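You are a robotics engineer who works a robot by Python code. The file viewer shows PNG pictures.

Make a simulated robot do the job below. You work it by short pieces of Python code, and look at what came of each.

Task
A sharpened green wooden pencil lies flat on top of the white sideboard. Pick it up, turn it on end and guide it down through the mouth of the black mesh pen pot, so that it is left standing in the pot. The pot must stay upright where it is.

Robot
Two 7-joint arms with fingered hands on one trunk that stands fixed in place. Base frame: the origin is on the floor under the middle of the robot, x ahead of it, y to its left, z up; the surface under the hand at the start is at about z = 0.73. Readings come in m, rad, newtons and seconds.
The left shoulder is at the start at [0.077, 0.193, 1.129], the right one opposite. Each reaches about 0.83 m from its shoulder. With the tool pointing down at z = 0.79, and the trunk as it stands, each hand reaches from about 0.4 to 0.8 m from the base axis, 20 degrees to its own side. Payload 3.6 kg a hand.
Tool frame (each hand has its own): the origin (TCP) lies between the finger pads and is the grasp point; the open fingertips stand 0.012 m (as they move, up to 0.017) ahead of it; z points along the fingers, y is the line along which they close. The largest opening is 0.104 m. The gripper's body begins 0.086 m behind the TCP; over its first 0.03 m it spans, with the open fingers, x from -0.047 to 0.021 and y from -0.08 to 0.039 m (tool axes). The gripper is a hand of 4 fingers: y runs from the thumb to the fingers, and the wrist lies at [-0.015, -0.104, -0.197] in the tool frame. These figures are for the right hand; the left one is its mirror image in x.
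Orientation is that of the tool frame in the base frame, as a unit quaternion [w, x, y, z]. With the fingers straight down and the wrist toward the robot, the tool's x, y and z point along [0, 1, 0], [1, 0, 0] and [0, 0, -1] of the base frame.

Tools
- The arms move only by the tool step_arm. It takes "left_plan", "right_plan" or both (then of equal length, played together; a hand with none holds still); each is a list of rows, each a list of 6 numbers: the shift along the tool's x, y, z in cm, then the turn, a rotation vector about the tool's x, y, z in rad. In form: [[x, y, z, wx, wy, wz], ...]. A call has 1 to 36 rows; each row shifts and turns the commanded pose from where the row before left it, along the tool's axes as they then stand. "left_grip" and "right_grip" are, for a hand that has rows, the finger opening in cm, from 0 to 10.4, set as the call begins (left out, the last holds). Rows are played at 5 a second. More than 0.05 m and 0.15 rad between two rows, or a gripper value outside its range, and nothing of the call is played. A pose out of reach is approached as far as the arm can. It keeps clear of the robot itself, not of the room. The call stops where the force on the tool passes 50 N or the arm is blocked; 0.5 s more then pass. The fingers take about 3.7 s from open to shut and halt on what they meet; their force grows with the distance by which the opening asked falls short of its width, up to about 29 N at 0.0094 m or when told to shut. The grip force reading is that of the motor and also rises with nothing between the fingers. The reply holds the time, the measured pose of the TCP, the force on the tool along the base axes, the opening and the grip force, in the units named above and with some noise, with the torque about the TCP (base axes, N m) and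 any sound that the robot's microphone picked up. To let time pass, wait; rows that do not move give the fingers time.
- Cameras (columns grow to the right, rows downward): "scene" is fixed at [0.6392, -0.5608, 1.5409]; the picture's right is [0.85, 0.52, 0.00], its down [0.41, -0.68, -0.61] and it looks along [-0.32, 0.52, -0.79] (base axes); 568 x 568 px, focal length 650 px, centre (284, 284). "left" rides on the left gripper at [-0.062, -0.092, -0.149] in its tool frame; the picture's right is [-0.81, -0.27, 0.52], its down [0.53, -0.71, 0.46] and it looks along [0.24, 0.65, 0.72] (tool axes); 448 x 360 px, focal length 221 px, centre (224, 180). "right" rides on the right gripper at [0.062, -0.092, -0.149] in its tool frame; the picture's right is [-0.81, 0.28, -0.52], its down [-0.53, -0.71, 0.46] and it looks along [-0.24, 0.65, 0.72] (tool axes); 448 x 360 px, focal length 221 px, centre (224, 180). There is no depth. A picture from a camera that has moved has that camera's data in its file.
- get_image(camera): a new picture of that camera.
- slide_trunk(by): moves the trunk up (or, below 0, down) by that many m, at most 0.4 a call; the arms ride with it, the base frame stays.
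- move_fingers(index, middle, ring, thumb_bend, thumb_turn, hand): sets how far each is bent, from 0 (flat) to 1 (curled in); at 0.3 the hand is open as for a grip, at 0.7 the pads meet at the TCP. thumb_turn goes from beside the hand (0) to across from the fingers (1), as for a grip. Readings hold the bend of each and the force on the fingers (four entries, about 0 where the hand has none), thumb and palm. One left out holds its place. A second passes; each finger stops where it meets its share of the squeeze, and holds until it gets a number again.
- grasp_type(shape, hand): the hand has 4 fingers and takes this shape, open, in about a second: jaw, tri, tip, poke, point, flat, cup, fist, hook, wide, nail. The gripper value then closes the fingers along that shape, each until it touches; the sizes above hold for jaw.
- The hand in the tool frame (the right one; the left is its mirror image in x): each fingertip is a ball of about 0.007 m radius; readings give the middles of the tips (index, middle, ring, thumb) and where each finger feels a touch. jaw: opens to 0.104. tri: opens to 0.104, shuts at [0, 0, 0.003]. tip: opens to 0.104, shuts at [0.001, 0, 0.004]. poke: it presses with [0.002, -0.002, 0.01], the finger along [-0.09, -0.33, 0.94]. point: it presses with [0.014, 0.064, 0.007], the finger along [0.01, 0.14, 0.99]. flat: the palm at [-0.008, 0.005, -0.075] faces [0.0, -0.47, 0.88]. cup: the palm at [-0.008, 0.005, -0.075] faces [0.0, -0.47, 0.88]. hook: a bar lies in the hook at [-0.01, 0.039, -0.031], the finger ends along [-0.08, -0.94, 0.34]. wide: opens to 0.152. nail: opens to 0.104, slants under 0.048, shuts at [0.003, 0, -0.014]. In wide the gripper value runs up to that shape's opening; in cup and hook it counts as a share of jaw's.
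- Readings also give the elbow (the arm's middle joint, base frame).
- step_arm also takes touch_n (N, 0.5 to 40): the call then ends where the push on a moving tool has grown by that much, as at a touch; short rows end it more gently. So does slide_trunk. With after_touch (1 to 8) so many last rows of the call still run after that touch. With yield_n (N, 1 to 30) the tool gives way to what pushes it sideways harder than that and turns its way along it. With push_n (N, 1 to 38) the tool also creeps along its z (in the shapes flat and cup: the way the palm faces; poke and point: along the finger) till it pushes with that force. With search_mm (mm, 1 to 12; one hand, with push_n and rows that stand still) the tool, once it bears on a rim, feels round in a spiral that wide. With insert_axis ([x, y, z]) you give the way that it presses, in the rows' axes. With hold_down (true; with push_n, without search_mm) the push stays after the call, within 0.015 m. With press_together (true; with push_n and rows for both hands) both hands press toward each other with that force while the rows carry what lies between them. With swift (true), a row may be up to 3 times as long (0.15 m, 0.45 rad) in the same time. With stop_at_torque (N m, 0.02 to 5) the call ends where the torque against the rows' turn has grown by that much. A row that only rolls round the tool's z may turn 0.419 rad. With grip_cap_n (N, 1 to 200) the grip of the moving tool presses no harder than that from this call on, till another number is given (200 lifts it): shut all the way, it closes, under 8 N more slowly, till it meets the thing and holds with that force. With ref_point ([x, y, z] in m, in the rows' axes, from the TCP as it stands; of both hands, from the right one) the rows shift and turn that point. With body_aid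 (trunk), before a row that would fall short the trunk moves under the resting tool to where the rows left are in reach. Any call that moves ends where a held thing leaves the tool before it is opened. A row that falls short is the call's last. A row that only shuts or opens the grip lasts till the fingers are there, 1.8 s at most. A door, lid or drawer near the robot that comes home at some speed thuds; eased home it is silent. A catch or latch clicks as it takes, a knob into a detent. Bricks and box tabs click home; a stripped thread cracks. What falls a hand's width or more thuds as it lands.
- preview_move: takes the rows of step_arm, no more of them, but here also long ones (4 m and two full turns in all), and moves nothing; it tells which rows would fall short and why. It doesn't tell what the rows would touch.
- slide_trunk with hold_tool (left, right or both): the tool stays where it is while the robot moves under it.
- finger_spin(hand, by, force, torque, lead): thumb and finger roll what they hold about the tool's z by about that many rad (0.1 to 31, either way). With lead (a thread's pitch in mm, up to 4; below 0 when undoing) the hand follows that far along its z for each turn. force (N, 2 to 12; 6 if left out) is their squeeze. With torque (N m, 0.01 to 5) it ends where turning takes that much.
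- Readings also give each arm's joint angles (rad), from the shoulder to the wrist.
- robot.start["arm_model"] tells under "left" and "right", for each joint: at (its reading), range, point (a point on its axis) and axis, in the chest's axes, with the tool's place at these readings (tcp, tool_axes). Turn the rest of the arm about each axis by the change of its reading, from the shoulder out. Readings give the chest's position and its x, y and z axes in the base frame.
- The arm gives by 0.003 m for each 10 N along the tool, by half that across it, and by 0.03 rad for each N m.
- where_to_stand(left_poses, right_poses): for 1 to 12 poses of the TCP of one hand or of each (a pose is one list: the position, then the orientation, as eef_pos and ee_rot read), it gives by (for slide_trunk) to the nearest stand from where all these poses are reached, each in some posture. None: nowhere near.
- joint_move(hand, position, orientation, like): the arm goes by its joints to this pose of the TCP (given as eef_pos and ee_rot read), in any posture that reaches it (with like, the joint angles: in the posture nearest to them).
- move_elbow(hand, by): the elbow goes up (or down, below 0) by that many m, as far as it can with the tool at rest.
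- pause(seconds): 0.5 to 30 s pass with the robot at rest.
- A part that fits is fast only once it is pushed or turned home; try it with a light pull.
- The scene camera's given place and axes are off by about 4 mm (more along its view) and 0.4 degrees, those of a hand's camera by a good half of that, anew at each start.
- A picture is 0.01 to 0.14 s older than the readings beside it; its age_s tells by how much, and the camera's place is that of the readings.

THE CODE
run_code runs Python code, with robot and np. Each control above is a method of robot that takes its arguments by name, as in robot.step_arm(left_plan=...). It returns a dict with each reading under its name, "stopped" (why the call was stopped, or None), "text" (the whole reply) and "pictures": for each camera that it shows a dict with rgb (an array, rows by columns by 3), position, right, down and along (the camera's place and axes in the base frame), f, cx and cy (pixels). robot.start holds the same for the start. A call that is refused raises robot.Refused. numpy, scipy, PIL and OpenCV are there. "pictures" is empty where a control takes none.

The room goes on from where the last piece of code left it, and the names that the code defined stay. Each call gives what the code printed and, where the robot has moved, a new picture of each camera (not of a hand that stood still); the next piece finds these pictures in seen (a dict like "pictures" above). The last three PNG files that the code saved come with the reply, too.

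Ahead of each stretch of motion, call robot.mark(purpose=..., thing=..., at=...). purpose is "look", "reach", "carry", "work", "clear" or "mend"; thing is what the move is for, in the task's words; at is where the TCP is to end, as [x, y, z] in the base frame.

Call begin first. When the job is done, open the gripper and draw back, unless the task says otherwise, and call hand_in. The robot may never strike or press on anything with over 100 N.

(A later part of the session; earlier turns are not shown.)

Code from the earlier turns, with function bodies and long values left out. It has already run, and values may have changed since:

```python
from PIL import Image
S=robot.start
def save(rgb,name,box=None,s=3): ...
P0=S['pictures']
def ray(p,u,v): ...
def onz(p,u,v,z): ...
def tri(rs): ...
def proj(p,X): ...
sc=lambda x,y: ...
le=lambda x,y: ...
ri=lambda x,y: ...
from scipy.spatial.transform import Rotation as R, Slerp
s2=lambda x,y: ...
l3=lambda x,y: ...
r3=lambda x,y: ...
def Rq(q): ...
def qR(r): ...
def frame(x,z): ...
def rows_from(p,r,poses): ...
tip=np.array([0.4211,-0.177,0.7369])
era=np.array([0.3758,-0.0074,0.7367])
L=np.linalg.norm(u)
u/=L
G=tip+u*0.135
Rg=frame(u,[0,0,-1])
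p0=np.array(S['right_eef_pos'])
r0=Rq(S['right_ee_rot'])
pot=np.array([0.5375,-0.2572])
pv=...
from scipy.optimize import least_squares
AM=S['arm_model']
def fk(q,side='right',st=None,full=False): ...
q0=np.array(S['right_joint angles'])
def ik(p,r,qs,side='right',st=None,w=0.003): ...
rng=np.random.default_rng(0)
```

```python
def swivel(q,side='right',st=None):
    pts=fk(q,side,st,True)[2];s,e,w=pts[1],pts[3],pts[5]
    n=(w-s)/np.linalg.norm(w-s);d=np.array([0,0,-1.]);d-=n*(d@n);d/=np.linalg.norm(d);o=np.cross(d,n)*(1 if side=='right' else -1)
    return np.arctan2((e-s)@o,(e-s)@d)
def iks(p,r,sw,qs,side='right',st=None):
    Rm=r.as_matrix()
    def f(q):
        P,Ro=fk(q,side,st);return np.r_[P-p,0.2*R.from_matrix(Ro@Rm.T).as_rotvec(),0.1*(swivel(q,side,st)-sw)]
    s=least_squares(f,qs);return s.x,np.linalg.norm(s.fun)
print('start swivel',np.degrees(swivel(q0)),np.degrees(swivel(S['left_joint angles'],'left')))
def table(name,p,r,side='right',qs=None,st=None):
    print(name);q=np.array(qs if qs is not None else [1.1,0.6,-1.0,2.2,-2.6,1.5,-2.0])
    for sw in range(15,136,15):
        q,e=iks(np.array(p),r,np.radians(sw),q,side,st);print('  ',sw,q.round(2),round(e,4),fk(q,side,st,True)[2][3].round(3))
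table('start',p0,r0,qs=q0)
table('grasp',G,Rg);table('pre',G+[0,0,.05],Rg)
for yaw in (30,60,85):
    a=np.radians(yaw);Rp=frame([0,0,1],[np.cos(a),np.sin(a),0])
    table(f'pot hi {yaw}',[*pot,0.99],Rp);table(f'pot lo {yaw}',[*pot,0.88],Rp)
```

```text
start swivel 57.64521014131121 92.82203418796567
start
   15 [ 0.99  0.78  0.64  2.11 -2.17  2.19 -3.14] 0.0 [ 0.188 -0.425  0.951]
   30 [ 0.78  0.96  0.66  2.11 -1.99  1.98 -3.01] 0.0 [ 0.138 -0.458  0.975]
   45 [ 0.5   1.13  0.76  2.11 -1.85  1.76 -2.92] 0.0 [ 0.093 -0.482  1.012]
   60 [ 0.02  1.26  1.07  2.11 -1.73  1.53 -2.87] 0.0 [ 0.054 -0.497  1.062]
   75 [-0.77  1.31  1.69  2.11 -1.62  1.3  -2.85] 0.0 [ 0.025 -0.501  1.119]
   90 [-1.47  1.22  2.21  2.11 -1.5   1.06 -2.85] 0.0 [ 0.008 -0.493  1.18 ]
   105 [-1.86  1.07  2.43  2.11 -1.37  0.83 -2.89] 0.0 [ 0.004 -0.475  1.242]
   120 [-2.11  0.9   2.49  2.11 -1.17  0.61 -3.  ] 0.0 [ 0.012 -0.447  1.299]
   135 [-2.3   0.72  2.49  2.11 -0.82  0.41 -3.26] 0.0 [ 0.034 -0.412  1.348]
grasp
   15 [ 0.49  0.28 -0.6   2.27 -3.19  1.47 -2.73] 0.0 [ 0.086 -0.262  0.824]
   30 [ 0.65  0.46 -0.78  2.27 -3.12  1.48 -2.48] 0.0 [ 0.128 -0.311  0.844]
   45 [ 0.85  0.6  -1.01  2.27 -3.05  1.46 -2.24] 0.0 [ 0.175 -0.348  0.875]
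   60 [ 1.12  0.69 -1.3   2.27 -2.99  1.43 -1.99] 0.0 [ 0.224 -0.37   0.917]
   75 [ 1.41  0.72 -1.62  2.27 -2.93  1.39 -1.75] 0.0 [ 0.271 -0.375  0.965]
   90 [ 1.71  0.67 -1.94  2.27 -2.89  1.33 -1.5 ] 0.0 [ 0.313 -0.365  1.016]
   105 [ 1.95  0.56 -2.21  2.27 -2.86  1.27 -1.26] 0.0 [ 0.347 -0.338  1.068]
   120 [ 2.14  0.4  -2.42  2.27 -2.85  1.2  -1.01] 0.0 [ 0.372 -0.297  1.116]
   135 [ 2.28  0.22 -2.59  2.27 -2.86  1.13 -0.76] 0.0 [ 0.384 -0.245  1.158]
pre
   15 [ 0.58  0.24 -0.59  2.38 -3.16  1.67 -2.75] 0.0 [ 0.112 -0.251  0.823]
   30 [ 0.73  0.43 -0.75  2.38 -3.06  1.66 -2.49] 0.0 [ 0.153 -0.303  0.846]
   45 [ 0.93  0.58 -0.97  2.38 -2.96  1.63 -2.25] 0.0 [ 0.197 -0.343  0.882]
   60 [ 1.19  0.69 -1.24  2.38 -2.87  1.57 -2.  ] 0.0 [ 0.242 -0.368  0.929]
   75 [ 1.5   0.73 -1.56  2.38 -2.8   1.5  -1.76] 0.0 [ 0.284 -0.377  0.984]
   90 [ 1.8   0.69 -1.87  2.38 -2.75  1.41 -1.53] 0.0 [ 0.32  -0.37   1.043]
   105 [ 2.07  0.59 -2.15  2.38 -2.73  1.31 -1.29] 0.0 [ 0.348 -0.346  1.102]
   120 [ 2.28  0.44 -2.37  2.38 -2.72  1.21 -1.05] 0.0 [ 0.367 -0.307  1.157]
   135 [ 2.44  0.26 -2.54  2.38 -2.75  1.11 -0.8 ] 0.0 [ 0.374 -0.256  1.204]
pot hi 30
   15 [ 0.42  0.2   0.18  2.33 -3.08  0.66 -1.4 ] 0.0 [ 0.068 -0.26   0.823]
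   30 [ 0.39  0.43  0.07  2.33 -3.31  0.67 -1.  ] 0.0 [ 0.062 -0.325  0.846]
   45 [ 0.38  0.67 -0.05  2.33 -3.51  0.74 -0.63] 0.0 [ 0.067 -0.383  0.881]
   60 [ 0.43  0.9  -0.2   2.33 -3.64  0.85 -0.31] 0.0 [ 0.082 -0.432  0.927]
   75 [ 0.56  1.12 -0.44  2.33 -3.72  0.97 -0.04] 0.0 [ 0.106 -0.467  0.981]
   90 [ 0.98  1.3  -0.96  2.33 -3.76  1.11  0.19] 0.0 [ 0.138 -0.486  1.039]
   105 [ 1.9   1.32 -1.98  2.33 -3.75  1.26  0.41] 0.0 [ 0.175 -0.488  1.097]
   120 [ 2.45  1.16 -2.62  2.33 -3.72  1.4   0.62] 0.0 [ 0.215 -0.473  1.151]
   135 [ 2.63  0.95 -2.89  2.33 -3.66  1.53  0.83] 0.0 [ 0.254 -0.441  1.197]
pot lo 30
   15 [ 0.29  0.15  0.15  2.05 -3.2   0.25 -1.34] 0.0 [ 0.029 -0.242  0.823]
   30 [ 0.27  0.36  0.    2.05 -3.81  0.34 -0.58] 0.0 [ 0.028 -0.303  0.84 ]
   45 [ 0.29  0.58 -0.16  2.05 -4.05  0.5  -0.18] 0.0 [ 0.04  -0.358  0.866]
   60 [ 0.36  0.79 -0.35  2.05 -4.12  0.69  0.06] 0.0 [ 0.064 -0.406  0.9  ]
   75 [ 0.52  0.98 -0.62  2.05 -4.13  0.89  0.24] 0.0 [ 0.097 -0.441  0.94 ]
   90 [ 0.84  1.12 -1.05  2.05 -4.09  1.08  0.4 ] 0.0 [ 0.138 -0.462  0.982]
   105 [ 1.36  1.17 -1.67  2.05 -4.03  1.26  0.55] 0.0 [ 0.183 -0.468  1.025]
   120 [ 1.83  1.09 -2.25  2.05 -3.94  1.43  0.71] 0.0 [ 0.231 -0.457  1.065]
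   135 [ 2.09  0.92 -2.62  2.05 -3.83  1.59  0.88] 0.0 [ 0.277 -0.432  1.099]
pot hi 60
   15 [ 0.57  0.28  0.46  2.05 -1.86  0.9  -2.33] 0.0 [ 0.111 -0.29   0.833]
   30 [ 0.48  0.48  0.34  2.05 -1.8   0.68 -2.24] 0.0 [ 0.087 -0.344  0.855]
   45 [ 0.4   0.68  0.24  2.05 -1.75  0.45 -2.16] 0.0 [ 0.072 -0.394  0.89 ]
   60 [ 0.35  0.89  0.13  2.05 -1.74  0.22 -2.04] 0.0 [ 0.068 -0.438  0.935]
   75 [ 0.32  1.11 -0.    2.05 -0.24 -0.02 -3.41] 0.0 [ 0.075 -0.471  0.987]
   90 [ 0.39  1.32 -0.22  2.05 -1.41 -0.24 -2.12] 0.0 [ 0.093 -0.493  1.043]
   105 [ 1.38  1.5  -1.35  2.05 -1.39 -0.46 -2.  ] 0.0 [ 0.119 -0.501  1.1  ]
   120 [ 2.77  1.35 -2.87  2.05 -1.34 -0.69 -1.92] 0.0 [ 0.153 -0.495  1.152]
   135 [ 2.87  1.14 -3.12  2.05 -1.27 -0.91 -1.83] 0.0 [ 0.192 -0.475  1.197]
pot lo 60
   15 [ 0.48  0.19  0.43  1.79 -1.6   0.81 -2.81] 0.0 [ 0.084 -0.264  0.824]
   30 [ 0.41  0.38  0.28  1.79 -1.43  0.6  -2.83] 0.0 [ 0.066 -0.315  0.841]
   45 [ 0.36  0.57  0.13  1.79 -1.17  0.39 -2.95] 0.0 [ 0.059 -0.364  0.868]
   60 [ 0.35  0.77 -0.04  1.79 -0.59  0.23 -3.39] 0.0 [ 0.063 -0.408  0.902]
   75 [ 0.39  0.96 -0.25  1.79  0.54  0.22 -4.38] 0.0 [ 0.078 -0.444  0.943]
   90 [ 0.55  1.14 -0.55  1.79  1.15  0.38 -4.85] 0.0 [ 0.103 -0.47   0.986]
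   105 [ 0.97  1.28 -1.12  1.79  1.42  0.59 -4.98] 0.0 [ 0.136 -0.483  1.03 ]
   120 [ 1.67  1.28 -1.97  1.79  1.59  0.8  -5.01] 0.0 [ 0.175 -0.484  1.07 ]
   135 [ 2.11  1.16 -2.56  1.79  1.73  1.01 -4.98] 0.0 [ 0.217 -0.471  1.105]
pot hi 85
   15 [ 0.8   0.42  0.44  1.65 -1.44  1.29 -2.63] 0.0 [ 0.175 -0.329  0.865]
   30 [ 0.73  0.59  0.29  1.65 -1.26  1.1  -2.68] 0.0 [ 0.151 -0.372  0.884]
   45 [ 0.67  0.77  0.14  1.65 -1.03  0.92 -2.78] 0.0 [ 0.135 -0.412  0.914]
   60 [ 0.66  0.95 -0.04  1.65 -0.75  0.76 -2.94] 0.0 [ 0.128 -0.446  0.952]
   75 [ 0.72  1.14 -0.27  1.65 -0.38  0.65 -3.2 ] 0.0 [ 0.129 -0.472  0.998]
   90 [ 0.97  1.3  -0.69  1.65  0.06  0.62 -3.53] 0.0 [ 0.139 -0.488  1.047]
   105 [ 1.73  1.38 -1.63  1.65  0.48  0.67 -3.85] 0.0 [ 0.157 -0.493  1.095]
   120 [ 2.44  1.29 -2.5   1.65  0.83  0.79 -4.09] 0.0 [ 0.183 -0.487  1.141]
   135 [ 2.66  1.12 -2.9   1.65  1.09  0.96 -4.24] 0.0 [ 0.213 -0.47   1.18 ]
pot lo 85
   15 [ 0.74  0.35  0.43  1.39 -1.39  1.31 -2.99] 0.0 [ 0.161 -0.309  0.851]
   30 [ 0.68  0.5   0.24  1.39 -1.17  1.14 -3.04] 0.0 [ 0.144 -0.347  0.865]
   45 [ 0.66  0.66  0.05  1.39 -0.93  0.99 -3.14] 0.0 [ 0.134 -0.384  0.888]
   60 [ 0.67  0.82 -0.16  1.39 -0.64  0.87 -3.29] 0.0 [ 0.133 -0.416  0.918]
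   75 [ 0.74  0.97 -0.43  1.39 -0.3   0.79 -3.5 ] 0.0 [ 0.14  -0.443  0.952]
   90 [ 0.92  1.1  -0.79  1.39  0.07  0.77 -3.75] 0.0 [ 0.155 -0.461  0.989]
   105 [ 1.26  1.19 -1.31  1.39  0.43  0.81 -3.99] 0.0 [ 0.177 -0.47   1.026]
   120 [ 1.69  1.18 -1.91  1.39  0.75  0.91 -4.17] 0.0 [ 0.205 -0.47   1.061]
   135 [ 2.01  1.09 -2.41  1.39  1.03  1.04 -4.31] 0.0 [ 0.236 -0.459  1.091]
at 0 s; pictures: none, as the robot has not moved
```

```python
from scipy.interpolate import CubicSpline, PchipInterpolator
from scipy.spatial.transform import RotationSpline
def path(way,step=0.03,astep=0.1,ease=True,n=None):
    P=np.array([w[0] for w in way],float);Rs=R.concatenate([w[1] for w in way])
    seg=[max(np.linalg.norm(P[i+1]-P[i])/step,(Rs[i].inv()*Rs[i+1]).magnitude()/astep,1e-3) for i in range(len(P)-1)]
    t=np.r_[0,np.cumsum(seg)];n=n or int(np.ceil(t[-1]*(1.15 if ease else 1)))
    s=np.linspace(0,1,n+1)[1:]
    if ease and n>3:
        v=np.minimum(1,np.minimum(np.arange(1,n+1),np.arange(n,0,-1))/3.);s=np.cumsum(v)/v.sum()
    s=np.clip(s*t[-1],0,t[-1])
    cp=PchipInterpolator(t,P) if len(P)>2 else (lambda x:P[0]+(P[1]-P[0])*x/t[-1])
    cr=Slerp(t,Rs)
    return [(cp(x),cr(x)) for x in s]
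def pv(p,r,poses):
    t=robot.preview_move(right_plan=rows_from(p,r,poses))['text'];return t.split('\n')[0]
for sg in (0.135,0.12):
  for dyaw,roll,pitch in [(0,0,0),(5,0,0),(0,5,0),(0,10,0),(0,0,3),(0,0,6),(5,5,3)]:
    Gx=tip+u*sg;Gx[2]=0.726
    Rx=R.from_euler('z',dyaw,degrees=True)*Rg*R.from_euler('y',roll,degrees=True)*R.from_euler('x',pitch,degrees=True)
    way=[(p0,r0),([0.42,-0.36,0.87],r0),([0.42,-0.2,0.79],Rx),(Gx+[0,0,0.04],Rx)]
    ps=path(way)+path([(Gx+[0,0,0.04],Rx),(Gx,Rx)],step=0.01,ease=False)
    print(sg,dyaw,roll,pitch,Rx.apply([0,0,1]).round(2),len(ps),pv(p0,r0,ps))
    print('    q5 by swivel',[round(iks(Gx,Rx,np.radians(sw),np.array([1.1,0.6,-1.0,2.2,-2.6,1.5,-2.0]))[0][4],2) for sw in (30,60,90,110)])
```

```text
0.135 0 0 0 [ 0.  0. -1.] 25 every row is in reach
    q5 by swivel [np.float64(-3.13), np.float64(-3.01), np.float64(-2.92), np.float64(-2.88)]
0.135 5 0 0 [ 0.  0. -1.] 25 right hand would fall short: row 24, 25 (row 24: joint 5 at its end (1 is at the shoulder); short by 0.009 m and 0.0 rad; another posture of the arm reaches the last pose; with body_aid the robot looks for a place from which the rows are in reach)
    q5 by swivel [np.float64(-3.07), np.float64(-2.98), np.float64(-2.92), np.float64(-2.91)]
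0.135 0 5 0 [-0.02  0.08 -1.  ] 25 right hand would fall short: row 23, 24, 25 (row 23: joint 5 at its end (1 is at the shoulder); short by 0.009 m and 0.0 rad; another posture of the arm reaches the last pose; with body_aid the robot looks for a place from which the rows are in reach)
    q5 by swivel [np.float64(-3.05), np.float64(-2.97), np.float64(-2.93), np.float64(-2.94)]
0.135 0 10 0 [-0.04  0.17 -0.98] 25 right hand would fall short: row 23 (row 23: joint 5 at its end (1 is at the shoulder); short by 0.007 m and 0.0 rad; another posture of the arm reaches the last pose; with body_aid the robot looks for a place from which the rows are in reach)
    q5 by swivel [np.float64(-2.95), np.float64(-2.92), np.float64(-2.95), np.float64(-3.0)]
0.135 0 0 3 [-0.05 -0.01 -1.  ] 25 every row is in reach
    q5 by swivel [np.float64(-3.08), np.float64(-2.93), np.float64(-2.83), np.float64(-2.8)]
0.135 0 0 6 [-0.1  -0.03 -0.99] 25 every row is in reach
    q5 by swivel [np.float64(-3.03), np.float64(-2.86), np.float64(-2.74), np.float64(-2.71)]
0.135 5 5 3 [-0.08  0.06 -0.99] 25 every row is in reach
    q5 by swivel [np.float64(-2.93), np.float64(-2.84), np.float64(-2.82), np.float64(-2.86)]
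0.12 0 0 0 [ 0.  0. -1.] 24 right hand would fall short: row 23, 24 (row 23: joint 5 at its end (1 is at the shoulder); short by 0.006 m and 0.0 rad; another posture of the arm reaches the last pose; with body_aid the robot looks for a place from which the rows are in reach)
    q5 by swivel [np.float64(-3.11), np.float64(-3.0), np.float64(-2.93), np.float64(-2.9)]
0.12 5 0 0 [ 0.  0. -1.] 24 right hand would fall short: row 22, 23, 24 (row 22: joint 5 at its end (1 is at the shoulder); short by 0.004 m and 0.0 rad; another posture of the arm reaches the last pose; with body_aid the robot looks for a place from which the rows are in reach)
    q5 by swivel [np.float64(-3.04), np.float64(-2.96), np.float64(-2.92), np.float64(-2.93)]
0.12 0 5 0 [-0.02  0.08 -1.  ] 24 right hand would fall short: row 23 (row 23: joint 5 at its end (1 is at the shoulder); short by 0.01 m and 0.017 rad; another posture of the arm reaches the last pose; with body_aid the robot looks for a place from which the rows are in reach)
    q5 by swivel [np.float64(-3.01), np.float64(-2.95), np.float64(-2.93), np.float64(-2.95)]
0.12 0 10 0 [-0.04  0.17 -0.98] 24 right hand would fall short: row 23 (row 23: joint 5 at its end (1 is at the shoulder); short by 0.004 m and 0.0 rad; another posture of the arm reaches the last pose; with body_aid the robot looks for a place from which the rows are in reach)
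    q5 by swivel [np.float64(-2.91), np.float64(-2.89), np.float64(-2.94), np.float64(-3.0)]
0.12 0 0 3 [-0.05 -0.01 -1.  ] 24 every row is in reach
    q5 by swivel [np.float64(-3.06), np.float64(-2.92), np.float64(-2.83), np.float64(-2.81)]
0.12 0 0 6 [-0.1  -0.03 -0.99] 24 every row is in reach
    q5 by swivel [np.float64(-3.01), np.float64(-2.85), np.float64(-2.74), np.float64(-2.72)]
0.12 5 5 3 [-0.08  0.06 -0.99] 24 every row is in reach
    q5 by swivel [np.float64(-2.9), np.float64(-2.82), np.float64(-2.81), np.float64(-2.86)]
at 0 s; pictures: scene
```

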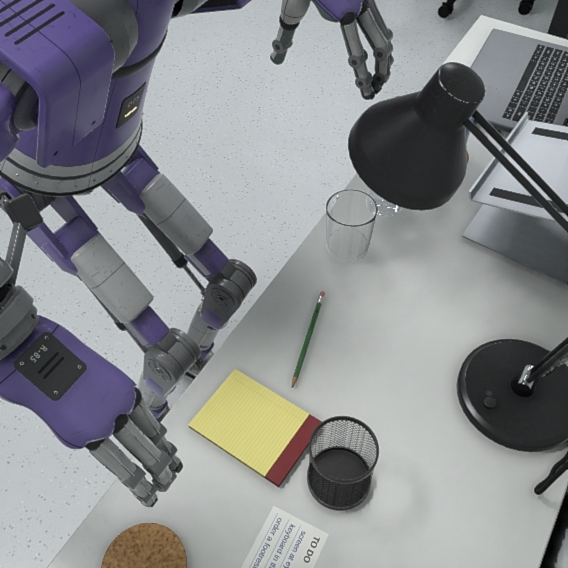

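```python
def short(t): return t.replace('right hand would fall short: ','SHORT ').split('; another')[0].replace(' (1 is at the shoulder)','')
for sg in (0.135,):
  for dyaw,roll,pitch in [(0,0,0),(0,0,1.5),(0,0,3),(0,-3,0),(0,-3,1.5),(0,-6,0),(-3,-3,0)]:
    res=[]
    for zz in (0.726,0.716,0.706,0.69):
        Gx=tip+u*sg;Gx[2]=zz
        Rx=R.from_euler('z',dyaw,degrees=True)*Rg*R.from_euler('y',roll,degrees=True)*R.from_euler('x',pitch,degrees=True)
        pre=np.r_[Gx[:2],0.766]
        way=[(p0,r0),([0.42,-0.36,0.87],r0),([0.42,-0.2,0.79],Rx),(pre,Rx)]
        ps=path(way)+path([(pre,Rx),(Gx,Rx)],step=0.01,ease=False)
        res.append(short(pv(p0,r0,ps)))
    print(sg,dyaw,roll,pitch,res)
Gx=tip+u*0.135;Gx[2]=0.726;Rx=Rg*R.from_euler('y',-3,degrees=True)*R.from_euler('x',1.5,degrees=True);pre=Gx+[0,0,.04]
for yaw in (40,50,60,70):
  for tilt in (0,15):
    a=np.radians(yaw);Rp=frame([0,0,1],[np.cos(a),np.sin(a),0])*R.from_euler('y',-tilt,degrees=True)
    ps=path([(p0,r0),([0.42,-0.36,0.87],r0),([0.42,-0.2,0.79],Rx),(pre,Rx)],n=10)+[(Gx,Rx),(pre,Rx)]
    mid=Slerp([0,1],R.concatenate([Rx,Rp]))
    ps+=path([(pre,Rx),([0.44,-0.10,0.86],mid(0.3)),([0.48,-0.18,0.98],mid(0.75)),([*pot,0.99],Rp)],n=16)+path([([*pot,0.99],Rp),([*pot,0.875],Rp)],n=5)
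    print(yaw,tilt,Rp.apply([0,0,1]).round(2),short(pv(p0,r0,ps)))
save(P0['scene']['rgb'],'a.png',(320,40,500,230),6)
save(P0['left']['rgb'],'b.png',(140,40,310,210),6)
```

```text
0.135 0 0 0 ['every row is in reach', 'every row is in reach', 'SHORT row 27 (row 27: joint 3, 5 at its end; short by 0.01 m and 0.017 rad', 'SHORT row 26 (row 26: joint 3, 5 at its end; short by 0.011 m and 0.017 rad']
0.135 0 0 1.5 ['every row is in reach', 'every row is in reach', 'every row is in reach', 'SHORT row 28 (row 28: joint 3, 5 at its end; short by 0.011 m and 0.017 rad']
0.135 0 0 3 ['every row is in reach', 'every row is in reach', 'every row is in reach', 'SHORT row 28 (row 28: joint 5 at its end; short by 0.004 m and 0.0 rad']
0.135 0 -3 0 ['every row is in reach', 'every row is in reach', 'every row is in reach', 'every row is in reach']
0.135 0 -3 1.5 ['every row is in reach', 'every row is in reach', 'every row is in reach', 'every row is in reach']
0.135 0 -6 0 ['every row is in reach', 'every row is in reach', 'every row is in reach', 'every row is in reach']
0.135 -3 -3 0 ['every row is in reach', 'every row is in reach', 'every row is in reach', 'every row is in reach']
40 0 [0.77 0.64 0.  ] SHORT row 20, 21, 22, 23 (row 20: joint 4, 5 at its end; short by 0.027 m and 0.14 rad
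40 15 [ 0.74  0.62 -0.26] SHORT row 19, 20, 21, 22, 23, 24 (row 19: joint 4, 5 at its end; short by 0.01 m and 0.035 rad
50 0 [ 0.64  0.77 -0.  ] every row is in reach
50 15 [ 0.62  0.74 -0.26] SHORT row 22 (row 22: joint 4 at its end; short by 0.011 m and 0.052 rad
60 0 [ 0.5   0.87 -0.  ] every row is in reach
60 15 [ 0.48  0.84 -0.26] SHORT row 25 (row 25: joint 5 at its end; short by 0.017 m and 0.07 rad
70 0 [0.34 0.94 0.  ] SHORT row 24 (row 24: joint 5 at its end; short by 0.019 m and 0.122 rad
70 15 [ 0.33  0.91 -0.26] SHORT row 26 (row 26: the arm can't take that pose from this posture; short by 0.004 m and 0.017 rad
at 0 s; pictures: scene, a.png, b.png
```

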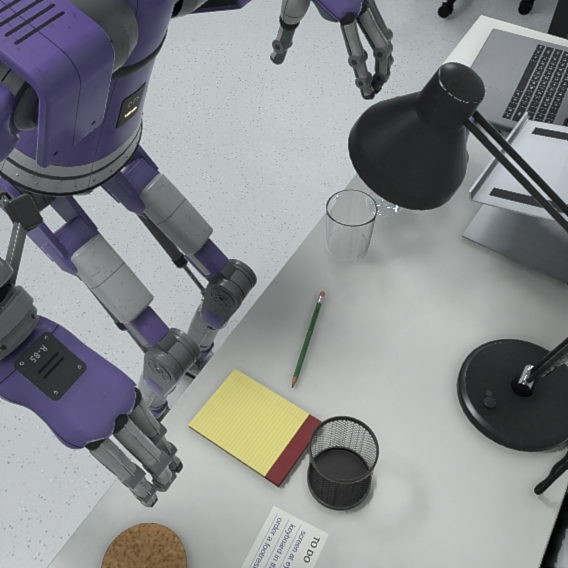

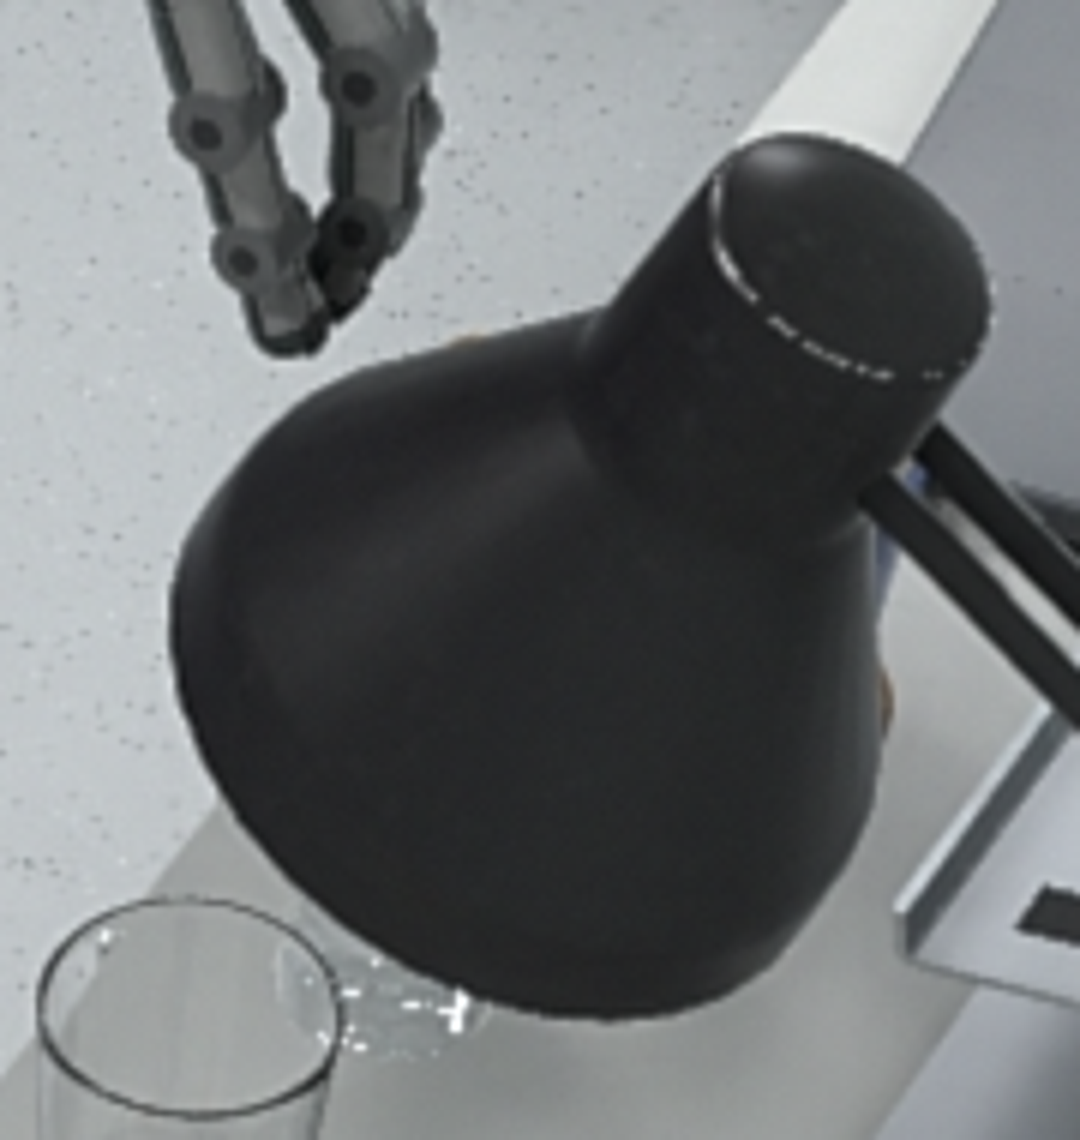

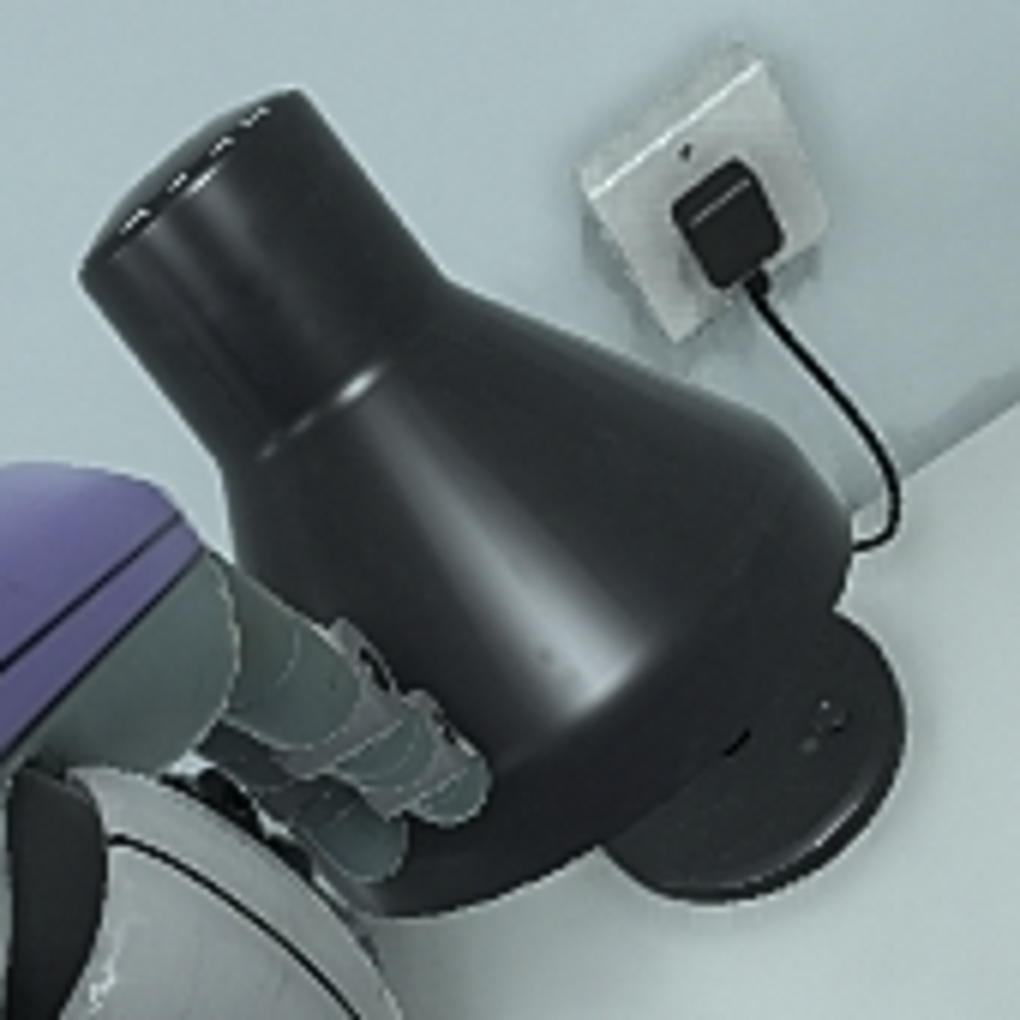

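```python
Gx=tip+u*0.135;Gx[2]=0.735
robot.mark(purpose="reach",thing="green pencil",at=[float(a) for a in Gx])
st=robot.grasp_type(shape="nail",hand="right");print(st['text'])
```

```text
time_s: 0.9
left_eef_pos: [0.3539, 0.0007, 1.1172]
left_ee_rot: [0.0, 0.708, 0.706, 0.0]
left_contact_force: [0.4, 0.2, 0.2]
left_wrist_torque: [0.01, -0.02, 0.02]
left_opening: 0.1036
left_grasp_force: 0.0
left_shape: jaw
left_bend: [0.3, 0.3, 0.3, 0.3, 0.97]
left_finger forces: [0.0, 0.0, 0.0, 0.0, 0.0, 0.1]
left_fingertips: [[-0.0058, 0.058, 0.0028], [0.0112, 0.0593, 0.0044], [0.0283, 0.0601, 0.0001], [-0.0007, -0.0591, 0.0021]]
left_joint angles: [2.466, 0.356, -1.14, 2.262, -1.581, 1.993, -1.299]
left_elbow: [0.3565, 0.2771, 1.2477]
right_eef_pos: [0.3956, -0.4334, 1.0233]
right_ee_rot: [0.0, 0.707, 0.707, 0.0]
right_contact_force: [0.3, -0.2, -0.6]
right_wrist_torque: [-0.01, 0.01, 0.0]
right_opening: 0.1032
right_grasp_force: 0.1
right_shape: nail
right_bend: [0.31, 0.9, 0.92, 0.3, 0.97]
right_finger forces: [0.0, 0.0, 0.0, 0.0, 0.0, 0.1]
right_fingertips: [[0.0006, 0.0579, 0.0031], [-0.0087, -0.0038, -0.0422], [-0.0251, -0.0074, -0.0504], [-0.0001, -0.0586, 0.0021]]
right_joint angles: [0.11, 1.244, 1.002, 2.121, -1.751, 1.569, -2.875]
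right_elbow: [0.0574, -0.4938, 1.0498]
trunk travel left (down, up): [-0.362, 0.175]
chest position: [0.0597, 0.0007, 1.1393]
chest axes: [[0.8578, 0.0, -0.514], [0.0, 1.0, 0.0], [0.514, 0.0, 0.8578]]
at 1 s; pictures: scene
```

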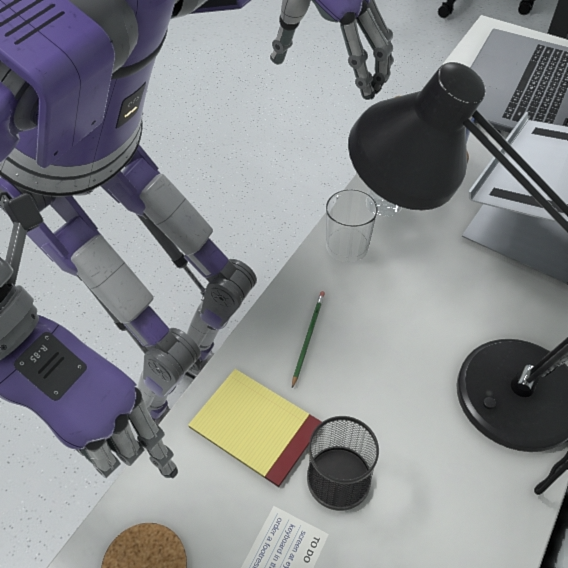

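```python
def show(st):
    for k in ['stopped','time_s','right_eef_pos','right_ee_rot','right_contact_force','right_wrist_torque','right_opening','right_grasp_force','right_bend','right_finger forces','right_fingertips','right_joint angles','right_elbow','left_eef_pos','left_contact_force','chest position']:
        print(k,st.get(k))
    known=set(S.keys())
    for k in st:
        if k not in known: print('*',k,st[k])
Rx=Rg*R.from_euler('y',-3,degrees=True)*R.from_euler('x',0.5,degrees=True)
pre=np.r_[Gx[:2],0.768]
cp,cr=np.array(st['right_eef_pos']),Rq(st['right_ee_rot'])
ps=path([(cp,cr),([0.42,-0.36,0.87],cr),([0.42,-0.2,0.795],Rx),(pre,Rx)])
t=pv(cp,cr,ps+[(pre-[0,0,.02],Rx),(pre-[0,0,.045],Rx)]);print(t,len(ps))
def go(ps,**kw):
    global cp,cr,st
    st=robot.step_arm(right_plan=rows_from(cp,cr,ps),**kw)
    if st['stopped'] or 'push_n' in kw: cp,cr=np.array(st['right_eef_pos']),Rq(st['right_ee_rot'])
    else: cp,cr=np.array(ps[-1][0]),ps[-1][1]
    return st
if t.startswith('every'):
    go(ps,right_grip=2.0);show(st);print(cp,qR(cr))
```

```text
every row is in reach 20
stopped None
time_s 5.4
right_eef_pos [0.3842, -0.0446, 0.7655]
right_ee_rot [0.017, 0.608, 0.793, -0.018]
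right_contact_force [0.8, -0.2, -0.2]
right_wrist_torque [-0.01, -0.03, -0.01]
right_opening 0.0194
right_grasp_force 0.0
right_bend [0.72, 0.93, 0.95, 0.5, 1.0]
right_finger forces [0.0, 0.0, 0.1, 0.0, 0.0, 0.1]
right_fingertips [[0.0022, 0.0168, -0.0132], [-0.0092, -0.0043, -0.0469], [-0.0247, -0.007, -0.0553], [0.0026, -0.0183, -0.0148]]
right_joint angles [1.473, 0.679, -1.595, 2.334, -2.859, 1.532, -1.77]
right_elbow [0.2882, -0.3643, 0.9757]
left_eef_pos [0.3538, 0.0007, 1.1172]
left_contact_force [0.3, -0.4, 0.5]
chest position [0.06, 0.0009, 1.1378]
* right joints allow a turn about the tool's z of [5.236, -1.047]
[ 0.3863 -0.0466  0.768 ] [0.018104372187902805, 0.608952163509091, 0.7927629012249052, -0.019403007672799275]
at 5 s; pictures: scene, right
```

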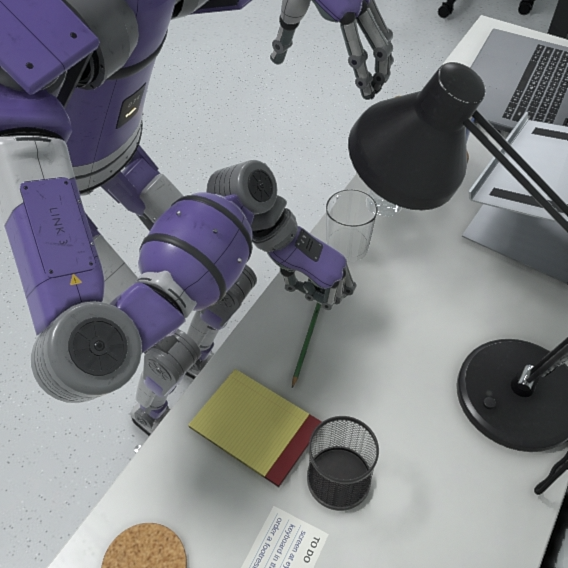

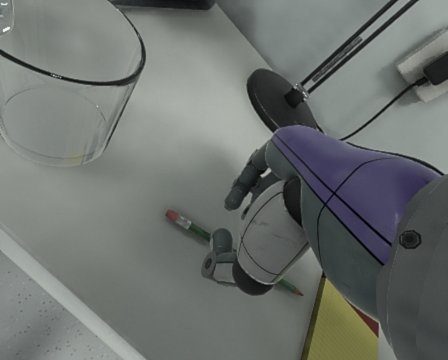

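```python
P1=dict(seen)
gi=robot.get_image(camera='left');P1['left']=gi['pictures']['left'];print(gi['text'])
print({k:v for k,v in P1['right'].items() if k!='rgb'})
from PIL import ImageDraw
def overlay(p,pts,name,box,s):
    im=Image.fromarray(np.asarray(p['rgb']).astype('uint8')).crop(box);im=im.resize((im.width*s,im.height*s),Image.BICUBIC);d=ImageDraw.Draw(im)
    for X in pts:
        a,b=(proj(p,X)-np.array(box[:2]))*s;d.ellipse([a-3,b-3,a+3,b+3],outline=(255,0,255))
    im.save(name)
def tips(st):
    return np.array(st['right_eef_pos'])+Rq(st['right_ee_rot']).apply(np.array(st['right_fingertips']))
T=tips(st);print(T)
overlay(P1['right'],[tip,era,tip+u*.135,T[0],T[3]],'a.png',(150,170,320,310),7)
overlay(P1['left'],[tip,era,T[0],T[3]],'b.png',(260,170,448,360),5)
```

```text
taken
{'position': array([ 0.2807, -0.0028,  0.9121]), 'right': array([ 0.471 , -0.6852,  0.5557]), 'down': array([-0.5487, -0.7207, -0.4236]), 'along': array([ 0.6907, -0.1054, -0.7154]), 'f': 220.9, 'cx': 224.0, 'cy': 180.0, 'age_s': 0.029}
[[ 0.3998 -0.0375  0.7784]
 [ 0.3822 -0.0523  0.8128]
 [ 0.3836 -0.0675  0.822 ]
 [ 0.3658 -0.0461  0.7803]]
at 5 s; pictures: a.png, b.png
```

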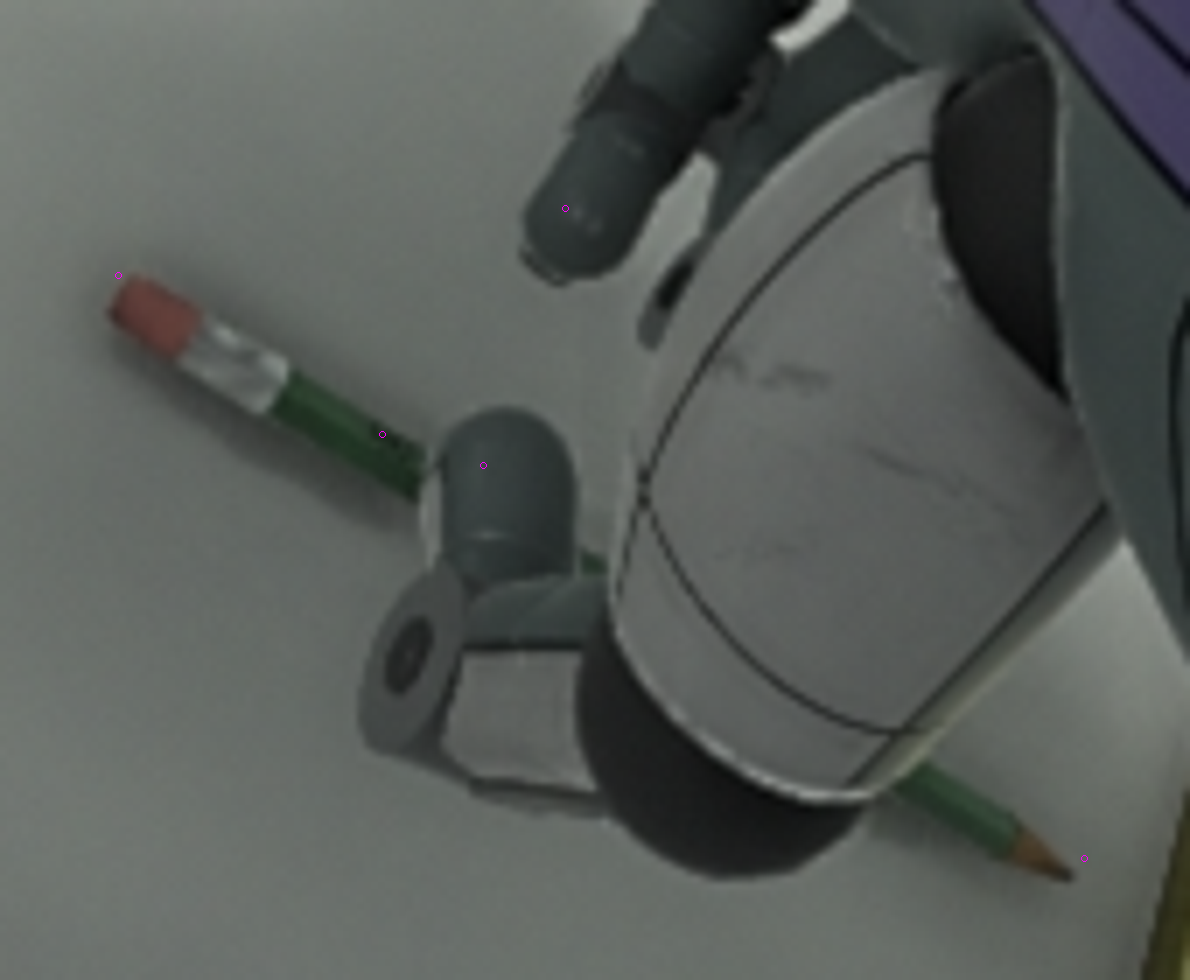

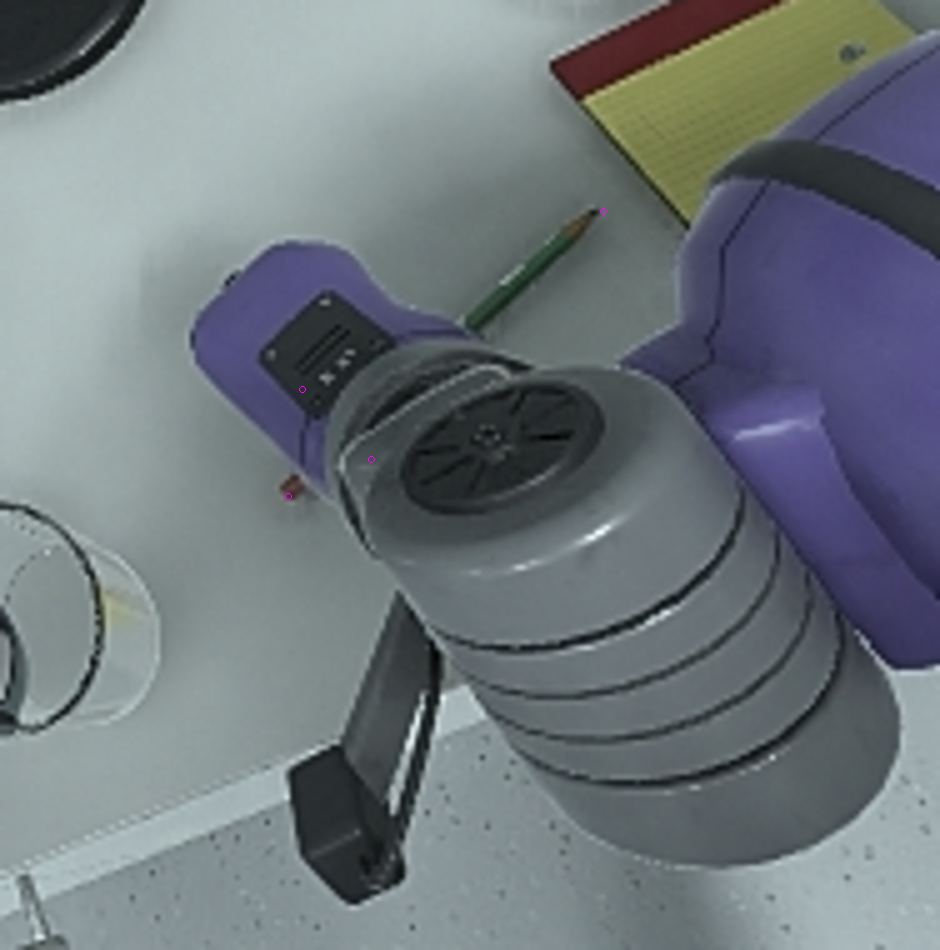

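```python
st1=st
a_=lambda x,y:(260+x/5,270+y/5); b_=lambda x,y:(290+x/6,90+y/6); c_=lambda x,y:(x/5,90+y/5); d_=lambda x,y:(150+x/7,170+y/7)
V={'s':('scene',P0['scene']),'l':('left',P0['left']),'r':('right',P0['right']),'r1':('right',P1['right'])}
obs={'tip':[('s',a_(161,589)),('l',b_(539,733)),('r1',d_(1074,878))],
'era':[('s',a_(313,112)),('l',b_(162,1072)),('r1',d_(122,295))],
'c1':[('s',a_(97,1080)),('l',b_(783,407)),('r',c_(502,556))],
'c2':[('l',b_(480,557)),('r',c_(233,391))],
'c3':[('s',a_(247,720)),('l',b_(519,600)),('r',c_(183,431))],
'c4':[('s',a_(25,1032)),('l',b_(834,448)),('r',c_(462,598))],
'pt':[('s',a_(422,897)),('l',b_(522,236)),('r',c_(503,246))],
'pb':[('s',a_(397,1040)),('l',b_(524,380)),('r',c_(480,377))],
'n1':[('s',(547/2,1012/2)),('l',(1287/3,452/3)),('r',(343/3,617/3))],
'n2':[('s',(657/2,1068/2)),('l',(1204/3,402/3)),('r',(401/3,531/3))]}
fixed=[(T[0],'r1',d_(582,220)),(T[3],'r1',d_(507,475))]
names=list(obs);cams=['scene','left','right']
def corr(p,e):
    M=np.stack([p['right'],p['down'],p['along']],1);M2=M@R.from_rotvec(e[3:]).as_matrix()
    q=dict(p);q['position']=np.array(p['position'])+M@e[:3];q['right'],q['down'],q['along']=M2.T;return q
def res(x):
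    E=dict(zip(cams,x[:18].reshape(3,6)));X=x[18:].reshape(-1,3);r=[]
    C={k:corr(p,E[c]) for k,(c,p) in V.items()}
    for n,Xi in zip(names,X):
        for k,uv in obs[n]: r+=list((proj(C[k],Xi)-uv)/0.5)
    for Xi,k,uv in fixed: r+=list((proj(C[k],Xi)-uv)/1.0)
    for c in cams:
        s=1 if c=='scene' else .6
        r+=list(E[c][:3]/(np.array([.003,.003,.005])*s))+list(E[c][3:]/(.005*s))
    return np.array(r)
x0=np.r_[np.zeros(18),np.concatenate([tri([ray(V[k][1],*uv) for k,uv in obs[n]])[0] for n in names])]
sol=least_squares(res,x0,x_scale=0.003);E=dict(zip(cams,sol.x[:18].reshape(3,6)));X=dict(zip(names,sol.x[18:].reshape(-1,3)))
print(sol.cost,E);[print(k,v) for k,v in X.items()]
tip,era=X['tip'],X['era'];u=era-tip;u[2]=0;L=np.linalg.norm(u);u/=L;print(L,u)
Rg=frame(u,[0,0,-1]);mid_t=(np.array(st['right_fingertips'][0])+st['right_fingertips'][3])/2
for roll,pitch in [(-3,0.5),(-3,-1),(-5,0),(-5,-1.5),(-7,-1.5)]:
    Rx2=Rg*R.from_euler('y',roll,degrees=True)*R.from_euler('x',pitch,degrees=True)
    M=tip+u*0.135;M[2]=0.738;Gt=M-Rx2.apply(mid_t)
    ps=path([(cp,cr),(Gt+[0,0,.012],Rx2)],n=5,ease=False)+[(Gt+[0,0,.006],Rx2),(Gt,Rx2)]
    o=robot.preview_move(right_plan=rows_from(cp,cr,ps));print(roll,pitch,Gt,o['text'])
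    for sw in (80,90,100,110,120):
        q=iks(Gt,Rx2,np.radians(sw),np.array(st['right_joint angles']),st=st)[0];print('   ',sw,q.round(2),fk(q,st=st,full=True)[2][3].round(3))
print(np.degrees(swivel(st['right_joint angles'],st=st)),fk(st['right_joint angles'],st=st)[0])
```

```text
27.43738711784172 {'scene': array([-0.0006, -0.001 ,  0.0071,  0.001 ,  0.0014,  0.0032]), 'left': array([ 0.0009,  0.0022, -0.0001, -0.0033,  0.0001, -0.0015]), 'right': array([-0.0017, -0.0011,  0.0013, -0.0012, -0.0001, -0.0014])}
tip [ 0.4181 -0.1746  0.7355]
era [ 0.3741 -0.0076  0.7365]
c1 [ 0.4764 -0.3038  0.7416]
c2 [ 0.4826 -0.2002  0.7397]
c3 [ 0.4607 -0.2     0.7429]
c4 [ 0.4551 -0.3029  0.7433]
pt [ 0.5351 -0.2555  0.8273]
pb [ 0.5353 -0.2554  0.7397]
n1 [ 0.4828 -0.3275  0.7375]
n2 [ 0.5555 -0.3227  0.7356]
0.17266114106203273 [-0.255  0.967  0.   ]
-3 0.5 [ 0.3851 -0.0469  0.7241] every row is in reach
right fingertips at the last pose, as now bent (base frame): [[0.4, -0.038, 0.736], [0.383, -0.053, 0.771], [0.384, -0.069, 0.779], [0.367, -0.047, 0.738]]
    80 [ 1.52  0.67 -1.77  2.24 -2.93  1.42 -1.66] [ 0.292 -0.362  0.976]
    90 [ 1.7   0.62 -1.96  2.24 -2.89  1.38 -1.5 ] [ 0.32  -0.352  1.01 ]
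    100 [ 1.86  0.55 -2.14  2.24 -2.86  1.34 -1.34] [ 0.343 -0.334  1.044]
    110 [ 2.    0.46 -2.29  2.24 -2.84  1.3  -1.18] [ 0.363 -0.311  1.077]
    120 [ 2.12  0.35 -2.43  2.24 -2.82  1.25 -1.02] [ 0.377 -0.282  1.108]
-3 -1 [ 0.3854 -0.0468  0.7242] every row is in reach
right fingertips at the last pose, as now bent (base frame): [[0.401, -0.038, 0.736], [0.382, -0.054, 0.77], [0.383, -0.069, 0.779], [0.367, -0.047, 0.738]]
    80 [ 1.51  0.67 -1.78  2.25 -2.98  1.42 -1.65] [ 0.291 -0.363  0.975]
    90 [ 1.7   0.62 -1.97  2.25 -2.94  1.39 -1.48] [ 0.319 -0.352  1.008]
    100 [ 1.86  0.55 -2.15  2.25 -2.9   1.36 -1.32] [ 0.343 -0.335  1.042]
    110 [ 1.99  0.46 -2.3   2.25 -2.88  1.32 -1.16] [ 0.362 -0.311  1.074]
    120 [ 2.11  0.35 -2.44  2.25 -2.86  1.27 -1.  ] [ 0.377 -0.281  1.105]
-5 0 [ 0.3853 -0.0473  0.7243] every row is in reach
right fingertips at the last pose, as now bent (base frame): [[0.4, -0.038, 0.736], [0.382, -0.052, 0.771], [0.383, -0.068, 0.781], [0.366, -0.047, 0.738]]
    80 [ 1.53  0.64 -1.79  2.24 -2.95  1.46 -1.66] [ 0.297 -0.356  0.976]
    90 [ 1.71  0.6  -1.98  2.24 -2.9   1.43 -1.5 ] [ 0.324 -0.345  1.01 ]
    100 [ 1.87  0.52 -2.15  2.24 -2.86  1.39 -1.34] [ 0.347 -0.327  1.044]
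    110 [ 2.    0.43 -2.3   2.24 -2.83  1.34 -1.18] [ 0.366 -0.303  1.076]
    120 [ 2.12  0.32 -2.43  2.24 -2.8   1.29 -1.02] [ 0.379 -0.273  1.107]
-5 -1.5 [ 0.3857 -0.0472  0.7243] every row is in reach
right fingertips at the last pose, as now bent (base frame): [[0.4, -0.038, 0.737], [0.381, -0.052, 0.771], [0.382, -0.068, 0.78], [0.366, -0.047, 0.738]]
    80 [ 1.53  0.65 -1.8   2.25 -2.99  1.46 -1.64] [ 0.295 -0.357  0.975]
    90 [ 1.7   0.6  -1.99  2.25 -2.94  1.43 -1.48] [ 0.323 -0.345  1.008]
    100 [ 1.86  0.52 -2.16  2.25 -2.9   1.4  -1.32] [ 0.346 -0.327  1.041]
    110 [ 1.99  0.43 -2.31  2.25 -2.87  1.36 -1.16] [ 0.365 -0.303  1.074]
    120 [ 2.11  0.32 -2.44  2.25 -2.84  1.31 -1.  ] [ 0.379 -0.273  1.104]
-7 -1.5 [ 0.3858 -0.0477  0.7244] every row is in reach
right fingertips at the last pose, as now bent (base frame): [[0.4, -0.038, 0.737], [0.381, -0.051, 0.771], [0.382, -0.067, 0.781], [0.366, -0.047, 0.738]]
    80 [ 1.54  0.62 -1.81  2.24 -2.98  1.5  -1.65] [ 0.3   -0.35   0.975]
    90 [ 1.71  0.57 -2.    2.24 -2.93  1.47 -1.49] [ 0.327 -0.338  1.008]
    100 [ 1.86  0.5  -2.16  2.24 -2.88  1.44 -1.33] [ 0.35  -0.319  1.042]
    110 [ 2.    0.4  -2.31  2.24 -2.84  1.39 -1.17] [ 0.368 -0.294  1.074]
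    120 [ 2.11  0.29 -2.43  2.24 -2.81  1.34 -1.01] [ 0.381 -0.264  1.104]
73.87224333060558 [ 0.385  -0.0444  0.7653]
at 5 s; pictures: scene
```

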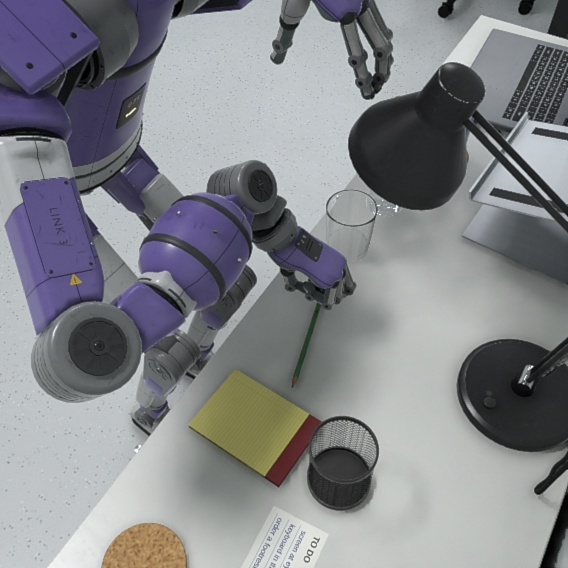

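```python
st=robot.move_elbow(hand='right',by=0.14);show(st)
print(np.degrees(swivel(st['right_joint angles'],st=st)))
o=robot.preview_move(right_plan=[[0,0,0,0,0,0]]);print(o['text']);print(tips(st)); print(cp+cr.apply(st['right_fingertips']))
```

```text
stopped None
time_s 7.0
right_eef_pos [0.386, -0.0461, 0.7667]
right_ee_rot [0.018, 0.609, 0.793, -0.018]
right_contact_force [-0.8, -0.4, -0.3]
right_wrist_torque [0.02, 0.02, 0.02]
right_opening 0.0194
right_grasp_force 0.0
right_bend [0.72, 0.93, 0.95, 0.5, 1.0]
right_finger forces [0.1, 0.0, 0.1, 0.1, 0.0, 0.0]
right_fingertips [[0.0022, 0.0168, -0.0132], [-0.0092, -0.0043, -0.0469], [-0.0247, -0.007, -0.0553], [0.0026, -0.0183, -0.0148]]
right_joint angles [2.121, 0.469, -2.269, 2.334, -2.733, 1.312, -1.182]
right_elbow [0.3647, -0.3143, 1.1109]
left_eef_pos [0.3538, 0.0004, 1.1171]
left_contact_force [-0.4, 0.0, -0.6]
chest position [0.0593, 0.0005, 1.1387]
111.51673455366353
every row is in reach
right fingertips at the last pose, as now bent (base frame): [[0.402, -0.038, 0.78], [0.384, -0.053, 0.815], [0.385, -0.069, 0.823], [0.368, -0.047, 0.782]]
[[ 0.4016 -0.039   0.7797]
 [ 0.3839 -0.0537  0.814 ]
 [ 0.3852 -0.0689  0.8232]
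 [ 0.3676 -0.0476  0.7815]]
[[ 0.4019 -0.0394  0.7809]
 [ 0.3842 -0.0541  0.8154]
 [ 0.3856 -0.0693  0.8246]
 [ 0.3678 -0.048   0.7828]]
at 7 s; pictures: scene
```

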